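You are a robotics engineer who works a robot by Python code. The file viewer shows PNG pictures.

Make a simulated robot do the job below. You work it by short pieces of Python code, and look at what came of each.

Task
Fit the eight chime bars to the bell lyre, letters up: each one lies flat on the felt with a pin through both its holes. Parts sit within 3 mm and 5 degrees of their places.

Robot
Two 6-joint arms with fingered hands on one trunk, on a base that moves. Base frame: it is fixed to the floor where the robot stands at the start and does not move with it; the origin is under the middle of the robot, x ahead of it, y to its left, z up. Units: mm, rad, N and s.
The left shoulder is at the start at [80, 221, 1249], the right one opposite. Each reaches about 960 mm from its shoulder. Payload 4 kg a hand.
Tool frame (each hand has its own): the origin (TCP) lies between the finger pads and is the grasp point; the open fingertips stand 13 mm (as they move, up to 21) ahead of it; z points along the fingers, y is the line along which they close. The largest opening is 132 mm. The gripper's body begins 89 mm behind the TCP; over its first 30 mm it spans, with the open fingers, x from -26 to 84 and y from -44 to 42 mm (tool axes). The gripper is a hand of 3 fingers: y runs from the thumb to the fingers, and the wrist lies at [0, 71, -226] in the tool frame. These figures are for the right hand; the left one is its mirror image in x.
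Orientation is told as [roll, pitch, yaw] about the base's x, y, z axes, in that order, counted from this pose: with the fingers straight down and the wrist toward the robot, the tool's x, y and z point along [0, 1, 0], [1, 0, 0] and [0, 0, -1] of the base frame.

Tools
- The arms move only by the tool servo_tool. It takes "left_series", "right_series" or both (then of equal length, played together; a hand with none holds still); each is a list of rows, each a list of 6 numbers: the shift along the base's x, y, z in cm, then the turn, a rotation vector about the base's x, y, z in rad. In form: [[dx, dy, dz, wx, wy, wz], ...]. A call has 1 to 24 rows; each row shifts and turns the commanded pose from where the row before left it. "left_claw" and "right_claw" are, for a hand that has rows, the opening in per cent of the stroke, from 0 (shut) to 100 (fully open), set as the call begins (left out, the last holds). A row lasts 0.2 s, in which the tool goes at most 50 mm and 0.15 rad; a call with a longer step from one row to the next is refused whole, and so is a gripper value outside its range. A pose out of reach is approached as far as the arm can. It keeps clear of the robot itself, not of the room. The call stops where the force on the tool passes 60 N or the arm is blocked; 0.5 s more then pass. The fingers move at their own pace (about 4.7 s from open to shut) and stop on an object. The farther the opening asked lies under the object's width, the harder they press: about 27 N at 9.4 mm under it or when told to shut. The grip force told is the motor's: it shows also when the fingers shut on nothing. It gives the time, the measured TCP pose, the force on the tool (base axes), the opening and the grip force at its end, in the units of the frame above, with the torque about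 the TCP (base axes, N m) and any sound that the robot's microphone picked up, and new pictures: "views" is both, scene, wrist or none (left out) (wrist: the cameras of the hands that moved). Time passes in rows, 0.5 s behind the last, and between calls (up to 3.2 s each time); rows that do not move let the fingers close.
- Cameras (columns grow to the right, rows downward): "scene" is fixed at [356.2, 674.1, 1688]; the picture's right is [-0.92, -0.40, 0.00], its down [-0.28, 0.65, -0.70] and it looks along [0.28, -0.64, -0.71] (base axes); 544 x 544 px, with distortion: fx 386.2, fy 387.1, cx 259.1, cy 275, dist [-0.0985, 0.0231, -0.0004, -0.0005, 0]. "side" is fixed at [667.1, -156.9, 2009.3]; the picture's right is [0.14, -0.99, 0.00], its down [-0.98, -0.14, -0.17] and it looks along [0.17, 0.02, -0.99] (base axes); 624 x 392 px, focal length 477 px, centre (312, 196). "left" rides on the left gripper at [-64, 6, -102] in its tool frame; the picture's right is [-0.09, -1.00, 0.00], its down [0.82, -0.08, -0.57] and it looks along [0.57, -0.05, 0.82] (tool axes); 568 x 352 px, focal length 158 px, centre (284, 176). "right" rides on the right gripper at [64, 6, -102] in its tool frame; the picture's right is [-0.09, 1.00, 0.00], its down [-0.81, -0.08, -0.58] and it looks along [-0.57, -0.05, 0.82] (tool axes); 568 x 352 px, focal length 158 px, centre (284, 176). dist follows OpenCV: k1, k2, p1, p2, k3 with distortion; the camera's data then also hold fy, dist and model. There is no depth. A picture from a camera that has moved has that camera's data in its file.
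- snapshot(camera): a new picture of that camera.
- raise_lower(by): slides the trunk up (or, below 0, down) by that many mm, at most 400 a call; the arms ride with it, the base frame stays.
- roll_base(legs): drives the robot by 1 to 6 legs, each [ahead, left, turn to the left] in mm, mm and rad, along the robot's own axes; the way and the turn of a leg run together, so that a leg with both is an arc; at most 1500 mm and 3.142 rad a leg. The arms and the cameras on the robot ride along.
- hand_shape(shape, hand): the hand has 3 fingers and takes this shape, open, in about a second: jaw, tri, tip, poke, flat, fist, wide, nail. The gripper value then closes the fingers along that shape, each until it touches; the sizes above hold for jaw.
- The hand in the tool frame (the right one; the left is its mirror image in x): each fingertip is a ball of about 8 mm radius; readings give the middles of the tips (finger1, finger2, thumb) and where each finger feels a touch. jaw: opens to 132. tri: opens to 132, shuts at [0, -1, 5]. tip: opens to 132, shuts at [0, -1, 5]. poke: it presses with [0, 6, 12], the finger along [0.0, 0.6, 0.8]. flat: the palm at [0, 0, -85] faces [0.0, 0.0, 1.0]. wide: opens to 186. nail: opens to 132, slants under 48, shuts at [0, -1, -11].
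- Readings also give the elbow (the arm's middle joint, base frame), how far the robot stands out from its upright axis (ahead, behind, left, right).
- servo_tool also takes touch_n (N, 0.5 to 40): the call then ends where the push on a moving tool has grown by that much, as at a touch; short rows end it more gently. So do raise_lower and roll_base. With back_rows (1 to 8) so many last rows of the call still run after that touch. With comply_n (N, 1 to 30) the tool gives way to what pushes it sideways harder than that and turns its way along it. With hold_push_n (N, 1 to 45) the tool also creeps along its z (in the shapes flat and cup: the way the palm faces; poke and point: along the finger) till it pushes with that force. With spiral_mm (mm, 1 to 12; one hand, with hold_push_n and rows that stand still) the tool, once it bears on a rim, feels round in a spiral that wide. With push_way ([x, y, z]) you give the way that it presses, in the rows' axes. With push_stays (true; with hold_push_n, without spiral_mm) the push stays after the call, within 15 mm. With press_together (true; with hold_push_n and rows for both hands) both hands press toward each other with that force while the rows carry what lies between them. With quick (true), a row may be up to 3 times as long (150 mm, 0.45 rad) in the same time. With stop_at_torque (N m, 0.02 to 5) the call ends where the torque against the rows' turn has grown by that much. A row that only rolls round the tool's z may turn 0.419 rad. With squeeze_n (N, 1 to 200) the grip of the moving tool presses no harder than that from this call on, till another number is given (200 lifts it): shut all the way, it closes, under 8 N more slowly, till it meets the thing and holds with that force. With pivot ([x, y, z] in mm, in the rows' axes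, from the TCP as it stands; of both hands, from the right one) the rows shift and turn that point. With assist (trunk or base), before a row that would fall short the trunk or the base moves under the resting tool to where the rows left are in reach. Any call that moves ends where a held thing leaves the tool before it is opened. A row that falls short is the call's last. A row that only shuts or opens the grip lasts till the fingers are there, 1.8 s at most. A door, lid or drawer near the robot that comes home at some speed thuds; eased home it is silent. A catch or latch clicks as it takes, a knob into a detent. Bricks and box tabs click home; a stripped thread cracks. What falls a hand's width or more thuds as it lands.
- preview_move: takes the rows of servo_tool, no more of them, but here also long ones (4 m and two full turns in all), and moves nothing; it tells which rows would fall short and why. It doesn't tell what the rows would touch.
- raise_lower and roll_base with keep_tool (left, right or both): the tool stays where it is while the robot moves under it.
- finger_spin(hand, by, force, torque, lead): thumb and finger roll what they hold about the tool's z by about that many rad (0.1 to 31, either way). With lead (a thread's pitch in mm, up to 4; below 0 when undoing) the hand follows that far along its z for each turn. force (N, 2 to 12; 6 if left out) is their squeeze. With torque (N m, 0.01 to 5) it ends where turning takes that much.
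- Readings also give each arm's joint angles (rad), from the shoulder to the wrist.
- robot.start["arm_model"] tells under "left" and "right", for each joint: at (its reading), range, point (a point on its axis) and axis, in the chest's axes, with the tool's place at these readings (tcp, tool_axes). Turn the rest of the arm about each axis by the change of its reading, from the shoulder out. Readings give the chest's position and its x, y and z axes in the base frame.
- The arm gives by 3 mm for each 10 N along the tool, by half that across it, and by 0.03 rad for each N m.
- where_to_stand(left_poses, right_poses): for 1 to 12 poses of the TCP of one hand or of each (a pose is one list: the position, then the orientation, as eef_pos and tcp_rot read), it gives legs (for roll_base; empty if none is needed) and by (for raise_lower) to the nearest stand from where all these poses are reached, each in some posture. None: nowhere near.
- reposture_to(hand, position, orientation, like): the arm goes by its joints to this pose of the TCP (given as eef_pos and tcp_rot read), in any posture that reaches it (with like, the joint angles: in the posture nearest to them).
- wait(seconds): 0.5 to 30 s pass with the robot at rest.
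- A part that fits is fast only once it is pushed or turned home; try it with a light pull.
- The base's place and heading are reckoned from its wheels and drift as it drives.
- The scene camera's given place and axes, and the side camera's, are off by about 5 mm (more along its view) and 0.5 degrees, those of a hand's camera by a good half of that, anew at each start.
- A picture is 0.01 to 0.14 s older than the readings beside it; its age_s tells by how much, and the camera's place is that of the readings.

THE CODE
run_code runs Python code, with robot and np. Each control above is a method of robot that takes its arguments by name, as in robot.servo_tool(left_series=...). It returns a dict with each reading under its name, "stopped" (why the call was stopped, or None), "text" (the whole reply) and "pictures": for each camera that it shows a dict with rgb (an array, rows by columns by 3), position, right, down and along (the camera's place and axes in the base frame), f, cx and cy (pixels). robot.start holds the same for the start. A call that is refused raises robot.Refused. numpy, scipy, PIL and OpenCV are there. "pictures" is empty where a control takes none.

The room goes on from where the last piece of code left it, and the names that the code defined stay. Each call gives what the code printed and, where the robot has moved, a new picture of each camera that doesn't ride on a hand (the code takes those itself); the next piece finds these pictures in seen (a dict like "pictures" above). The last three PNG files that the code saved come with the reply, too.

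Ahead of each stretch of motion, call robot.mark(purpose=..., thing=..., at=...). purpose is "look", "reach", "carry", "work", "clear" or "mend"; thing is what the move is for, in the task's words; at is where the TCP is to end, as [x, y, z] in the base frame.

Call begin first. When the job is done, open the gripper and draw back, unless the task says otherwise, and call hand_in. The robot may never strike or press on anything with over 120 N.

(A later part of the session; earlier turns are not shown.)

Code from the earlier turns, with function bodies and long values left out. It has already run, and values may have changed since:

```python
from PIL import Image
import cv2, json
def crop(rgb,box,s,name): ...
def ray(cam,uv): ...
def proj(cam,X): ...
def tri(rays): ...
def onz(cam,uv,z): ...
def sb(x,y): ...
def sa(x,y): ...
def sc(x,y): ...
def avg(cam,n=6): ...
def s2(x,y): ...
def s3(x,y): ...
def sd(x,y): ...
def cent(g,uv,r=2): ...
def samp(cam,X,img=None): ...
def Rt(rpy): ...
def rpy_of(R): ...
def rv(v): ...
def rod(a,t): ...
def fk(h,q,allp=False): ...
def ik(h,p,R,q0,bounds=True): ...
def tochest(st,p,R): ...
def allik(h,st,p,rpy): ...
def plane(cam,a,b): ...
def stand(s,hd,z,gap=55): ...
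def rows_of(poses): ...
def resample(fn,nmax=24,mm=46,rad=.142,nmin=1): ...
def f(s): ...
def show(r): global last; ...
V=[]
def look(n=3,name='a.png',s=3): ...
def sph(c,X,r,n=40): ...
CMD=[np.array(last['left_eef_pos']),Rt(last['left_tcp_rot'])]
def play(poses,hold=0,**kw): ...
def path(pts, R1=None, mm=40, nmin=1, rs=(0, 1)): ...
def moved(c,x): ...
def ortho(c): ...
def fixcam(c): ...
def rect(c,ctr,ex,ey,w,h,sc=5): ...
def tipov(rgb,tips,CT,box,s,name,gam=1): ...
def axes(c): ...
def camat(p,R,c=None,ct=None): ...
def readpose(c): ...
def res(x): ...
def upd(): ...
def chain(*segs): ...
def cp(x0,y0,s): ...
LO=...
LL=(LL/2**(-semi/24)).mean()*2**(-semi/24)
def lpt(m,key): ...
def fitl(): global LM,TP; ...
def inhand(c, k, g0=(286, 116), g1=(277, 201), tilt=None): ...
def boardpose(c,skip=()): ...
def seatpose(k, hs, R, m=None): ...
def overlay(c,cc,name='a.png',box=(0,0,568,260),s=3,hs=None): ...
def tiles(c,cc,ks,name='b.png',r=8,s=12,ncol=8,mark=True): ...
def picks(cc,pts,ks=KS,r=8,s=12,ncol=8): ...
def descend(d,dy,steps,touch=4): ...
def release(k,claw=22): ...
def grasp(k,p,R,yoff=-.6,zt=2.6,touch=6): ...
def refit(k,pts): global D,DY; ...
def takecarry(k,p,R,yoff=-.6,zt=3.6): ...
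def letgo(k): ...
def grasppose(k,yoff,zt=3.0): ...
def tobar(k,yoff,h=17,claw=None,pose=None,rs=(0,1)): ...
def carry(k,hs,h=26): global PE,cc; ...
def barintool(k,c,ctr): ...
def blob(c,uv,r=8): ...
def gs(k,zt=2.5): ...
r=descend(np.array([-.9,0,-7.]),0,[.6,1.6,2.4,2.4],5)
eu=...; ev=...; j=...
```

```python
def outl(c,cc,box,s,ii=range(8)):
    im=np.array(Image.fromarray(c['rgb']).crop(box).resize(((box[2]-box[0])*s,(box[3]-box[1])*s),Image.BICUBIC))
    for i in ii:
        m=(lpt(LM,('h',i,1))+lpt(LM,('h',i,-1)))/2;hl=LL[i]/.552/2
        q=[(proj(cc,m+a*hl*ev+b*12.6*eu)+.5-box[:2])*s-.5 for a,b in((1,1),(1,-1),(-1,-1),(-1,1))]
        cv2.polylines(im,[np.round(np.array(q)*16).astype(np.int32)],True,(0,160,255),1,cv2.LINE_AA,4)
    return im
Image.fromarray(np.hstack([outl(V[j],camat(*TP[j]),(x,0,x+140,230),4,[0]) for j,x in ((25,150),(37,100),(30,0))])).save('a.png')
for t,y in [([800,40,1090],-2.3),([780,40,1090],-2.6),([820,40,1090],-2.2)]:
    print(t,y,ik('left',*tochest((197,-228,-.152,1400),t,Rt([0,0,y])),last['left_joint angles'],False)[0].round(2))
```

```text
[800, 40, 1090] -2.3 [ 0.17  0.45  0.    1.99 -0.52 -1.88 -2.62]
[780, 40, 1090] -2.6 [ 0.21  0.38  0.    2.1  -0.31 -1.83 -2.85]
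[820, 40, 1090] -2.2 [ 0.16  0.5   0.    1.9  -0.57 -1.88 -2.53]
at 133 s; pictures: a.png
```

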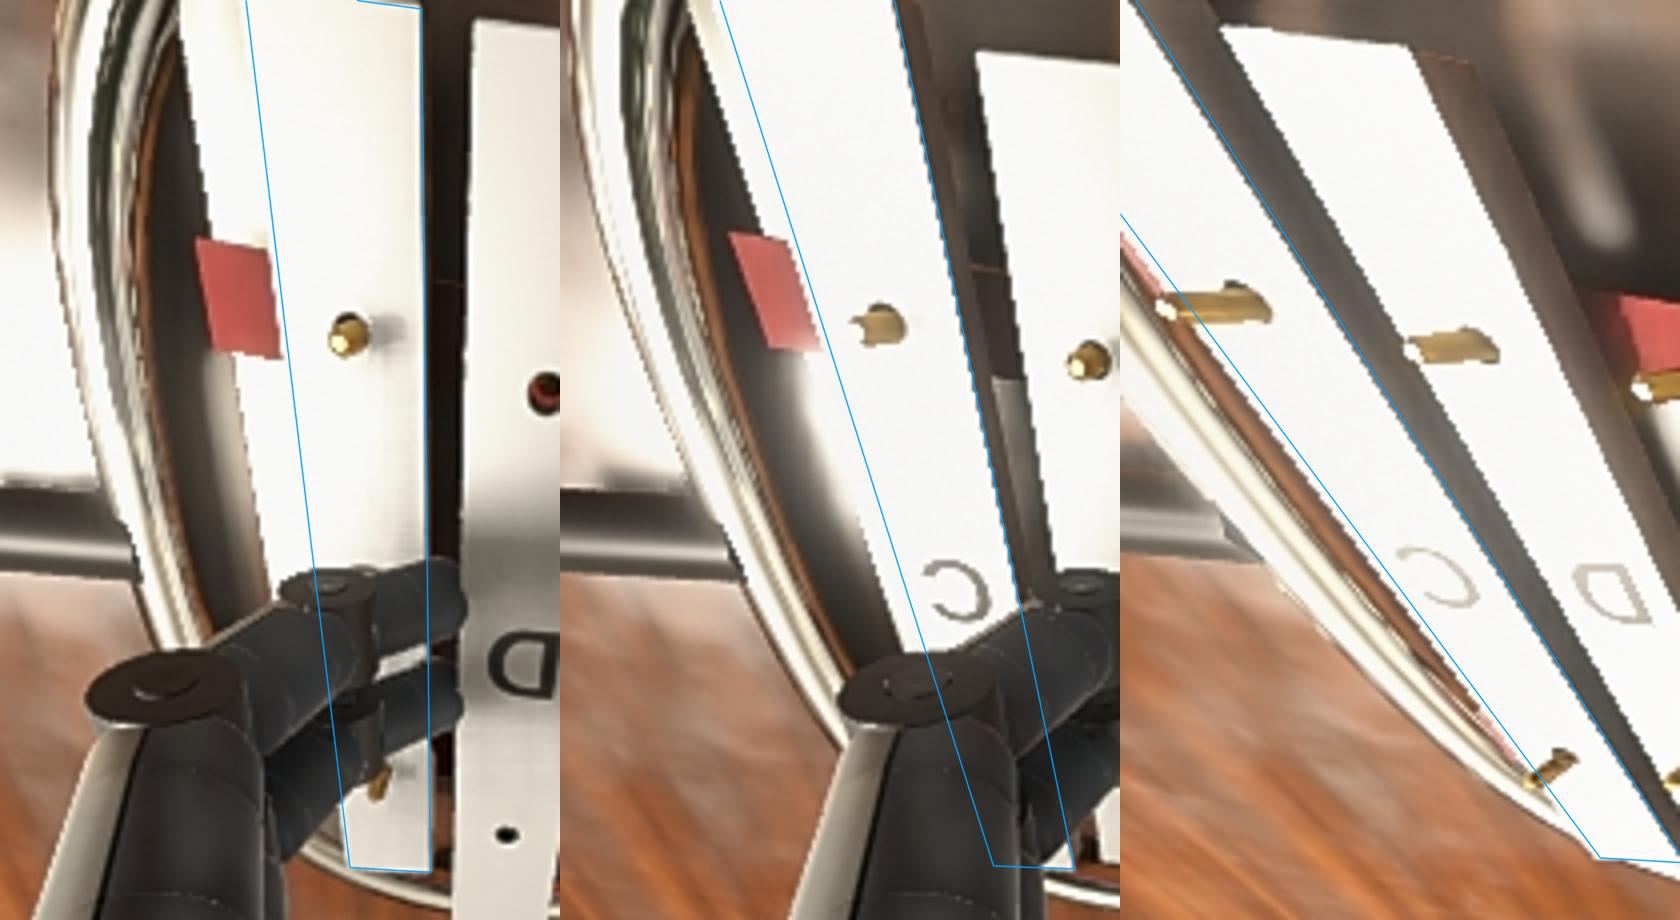

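```python
t=np.array([790,40,1090.]);p0=CMD[0].copy()
robot.mark(purpose='clear',thing='bell lyre',at=t.tolist())
ps=chain(dict(pts=[p0+[0,0,16]]),dict(pts=[p0+[0,0,75],t],R1=Rt([0,0,-2.3]),mm=30))
pv=robot.preview_move(left_series=rows_of([tuple(CMD)]+ps))['text'];assert pv.startswith('every'),pv
r=play(ps,left_claw=80);c=look()
S1=avg('side',4);C1=avg('scene',4)
crop(S1['rgb'],(130,50,370,220),6,'b.png');crop(C1['rgb'],(55,185,245,325),7,'c.png')
```

```text
stopped None t 135.0 pos [790.5, 40.0, 1091.7] rot [0.003, 0.005, -2.299] F [0.4, -0.5, -0.7] M [-0.04, 0.01, 0.02] open 105.4 gf 0.2
at 135 s; pictures: scene, side, a.png, b.png, c.png
```

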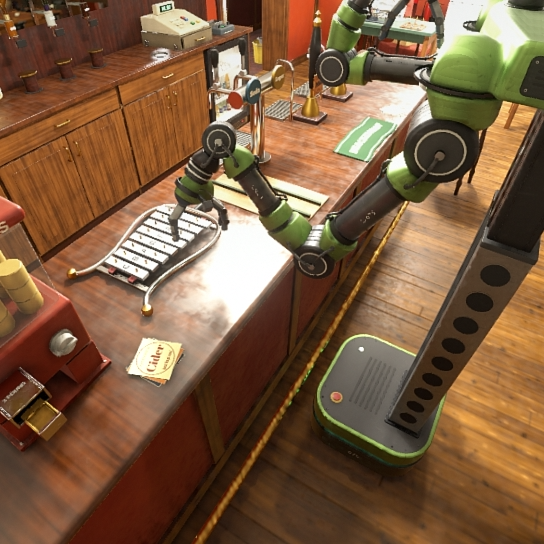

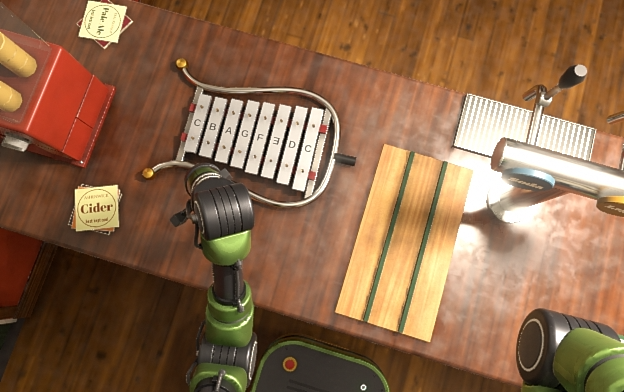

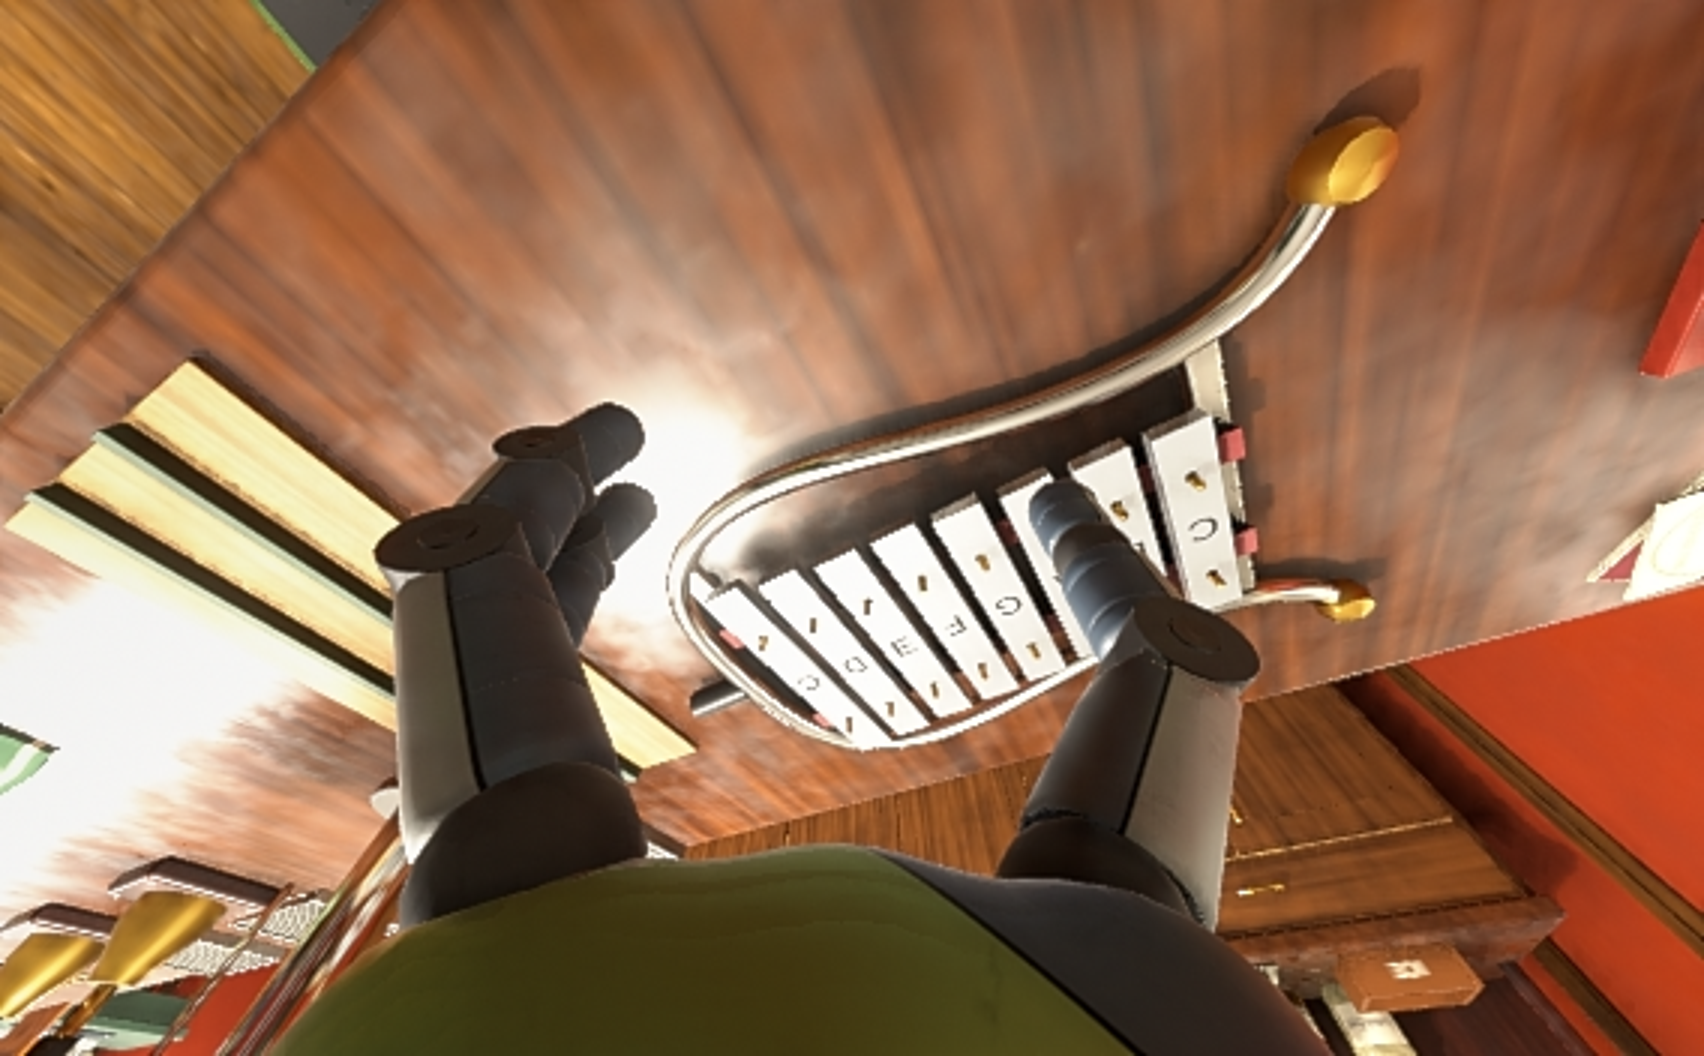

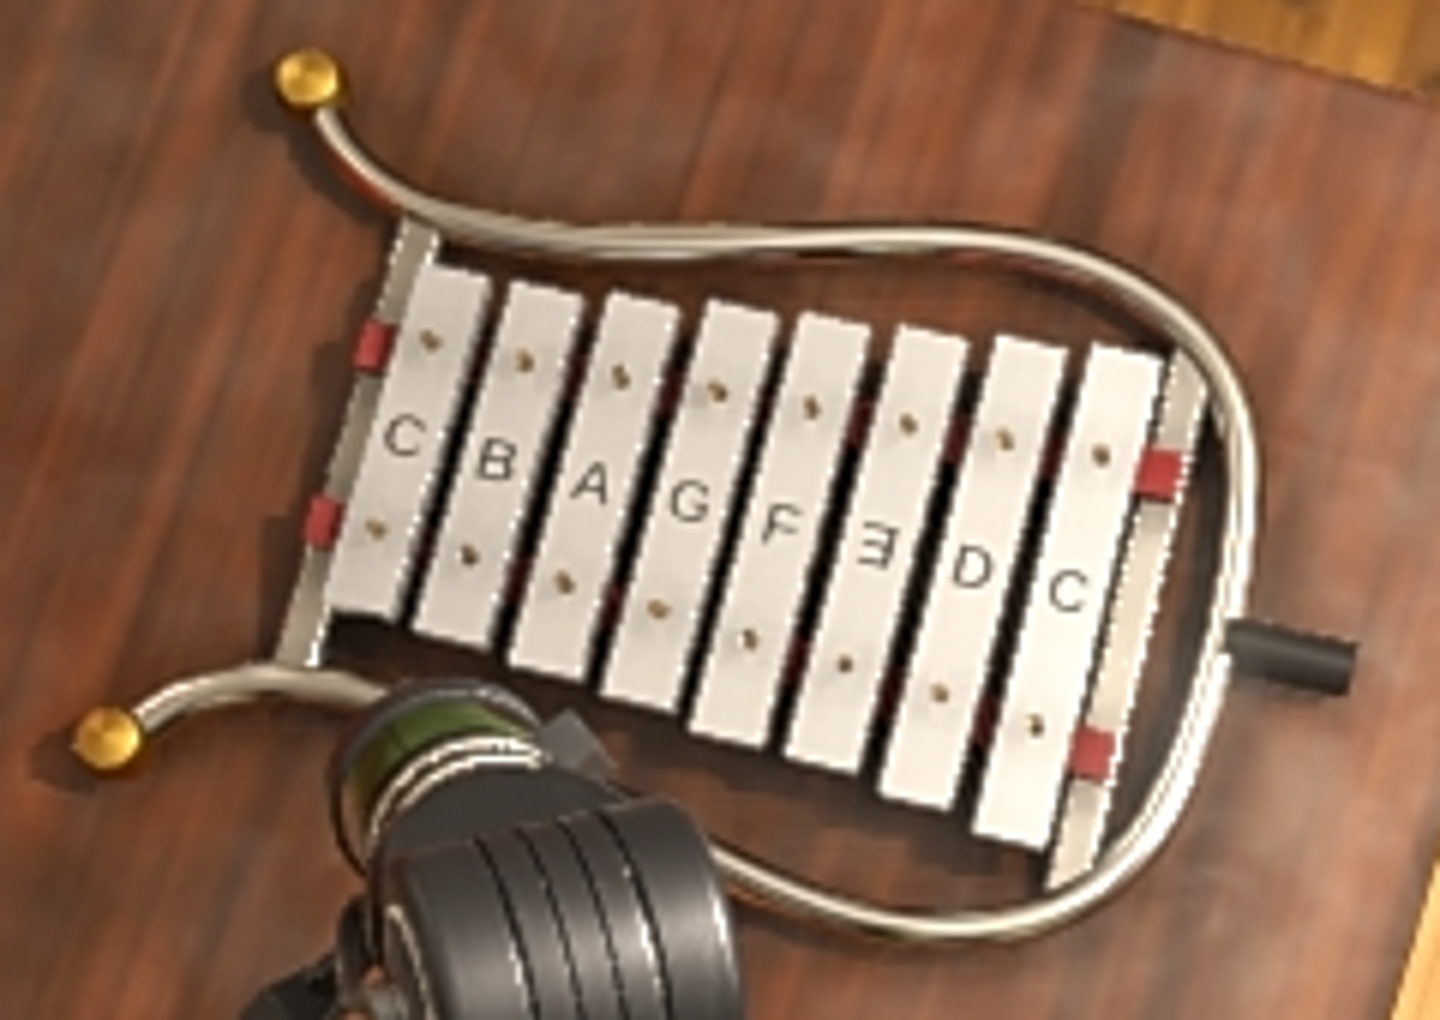

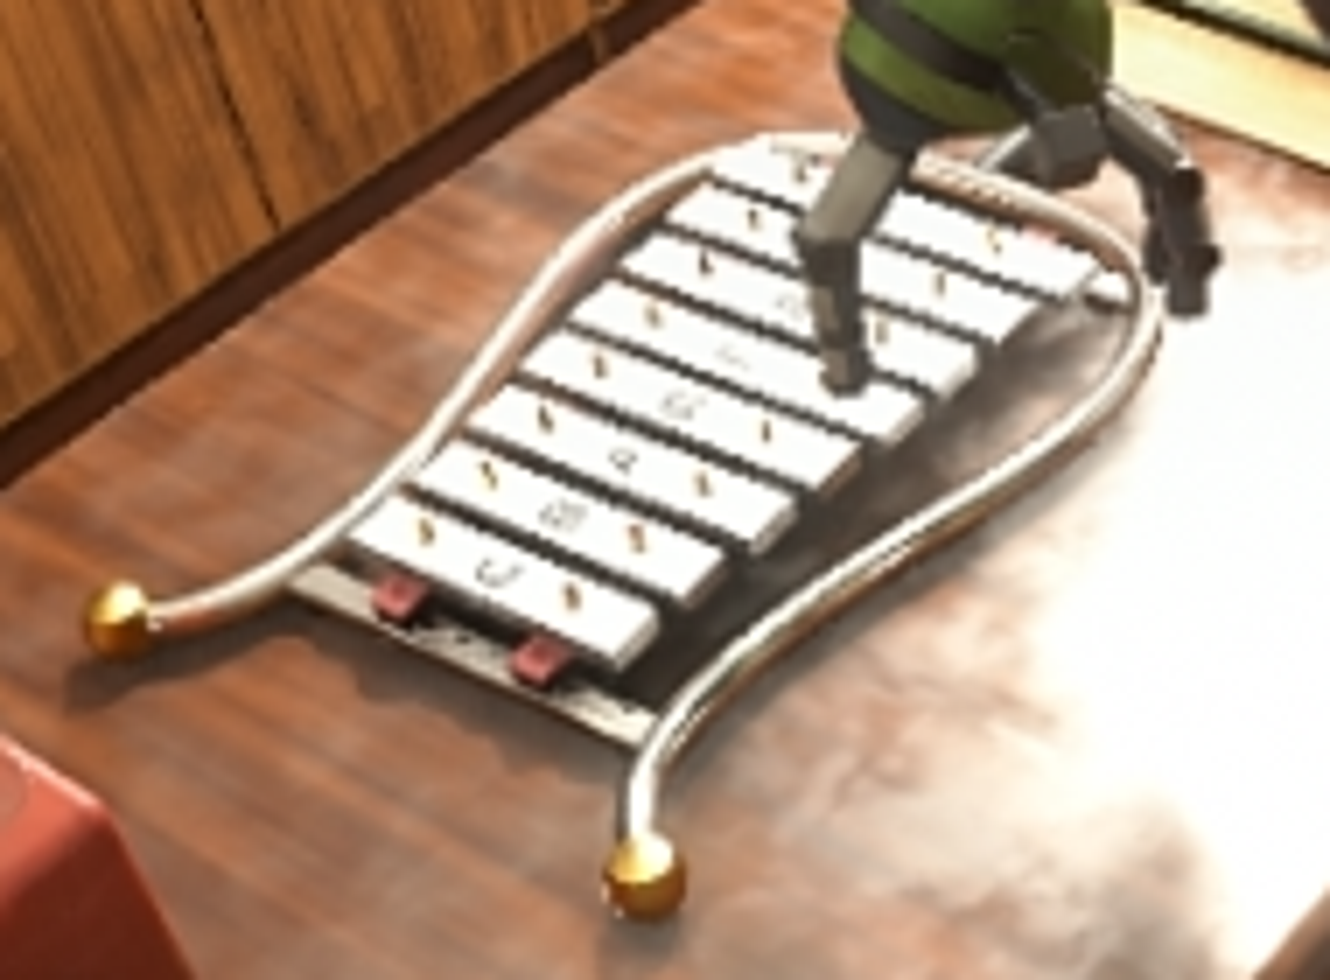

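Request:
hand_in()

```text
Handed in.
```

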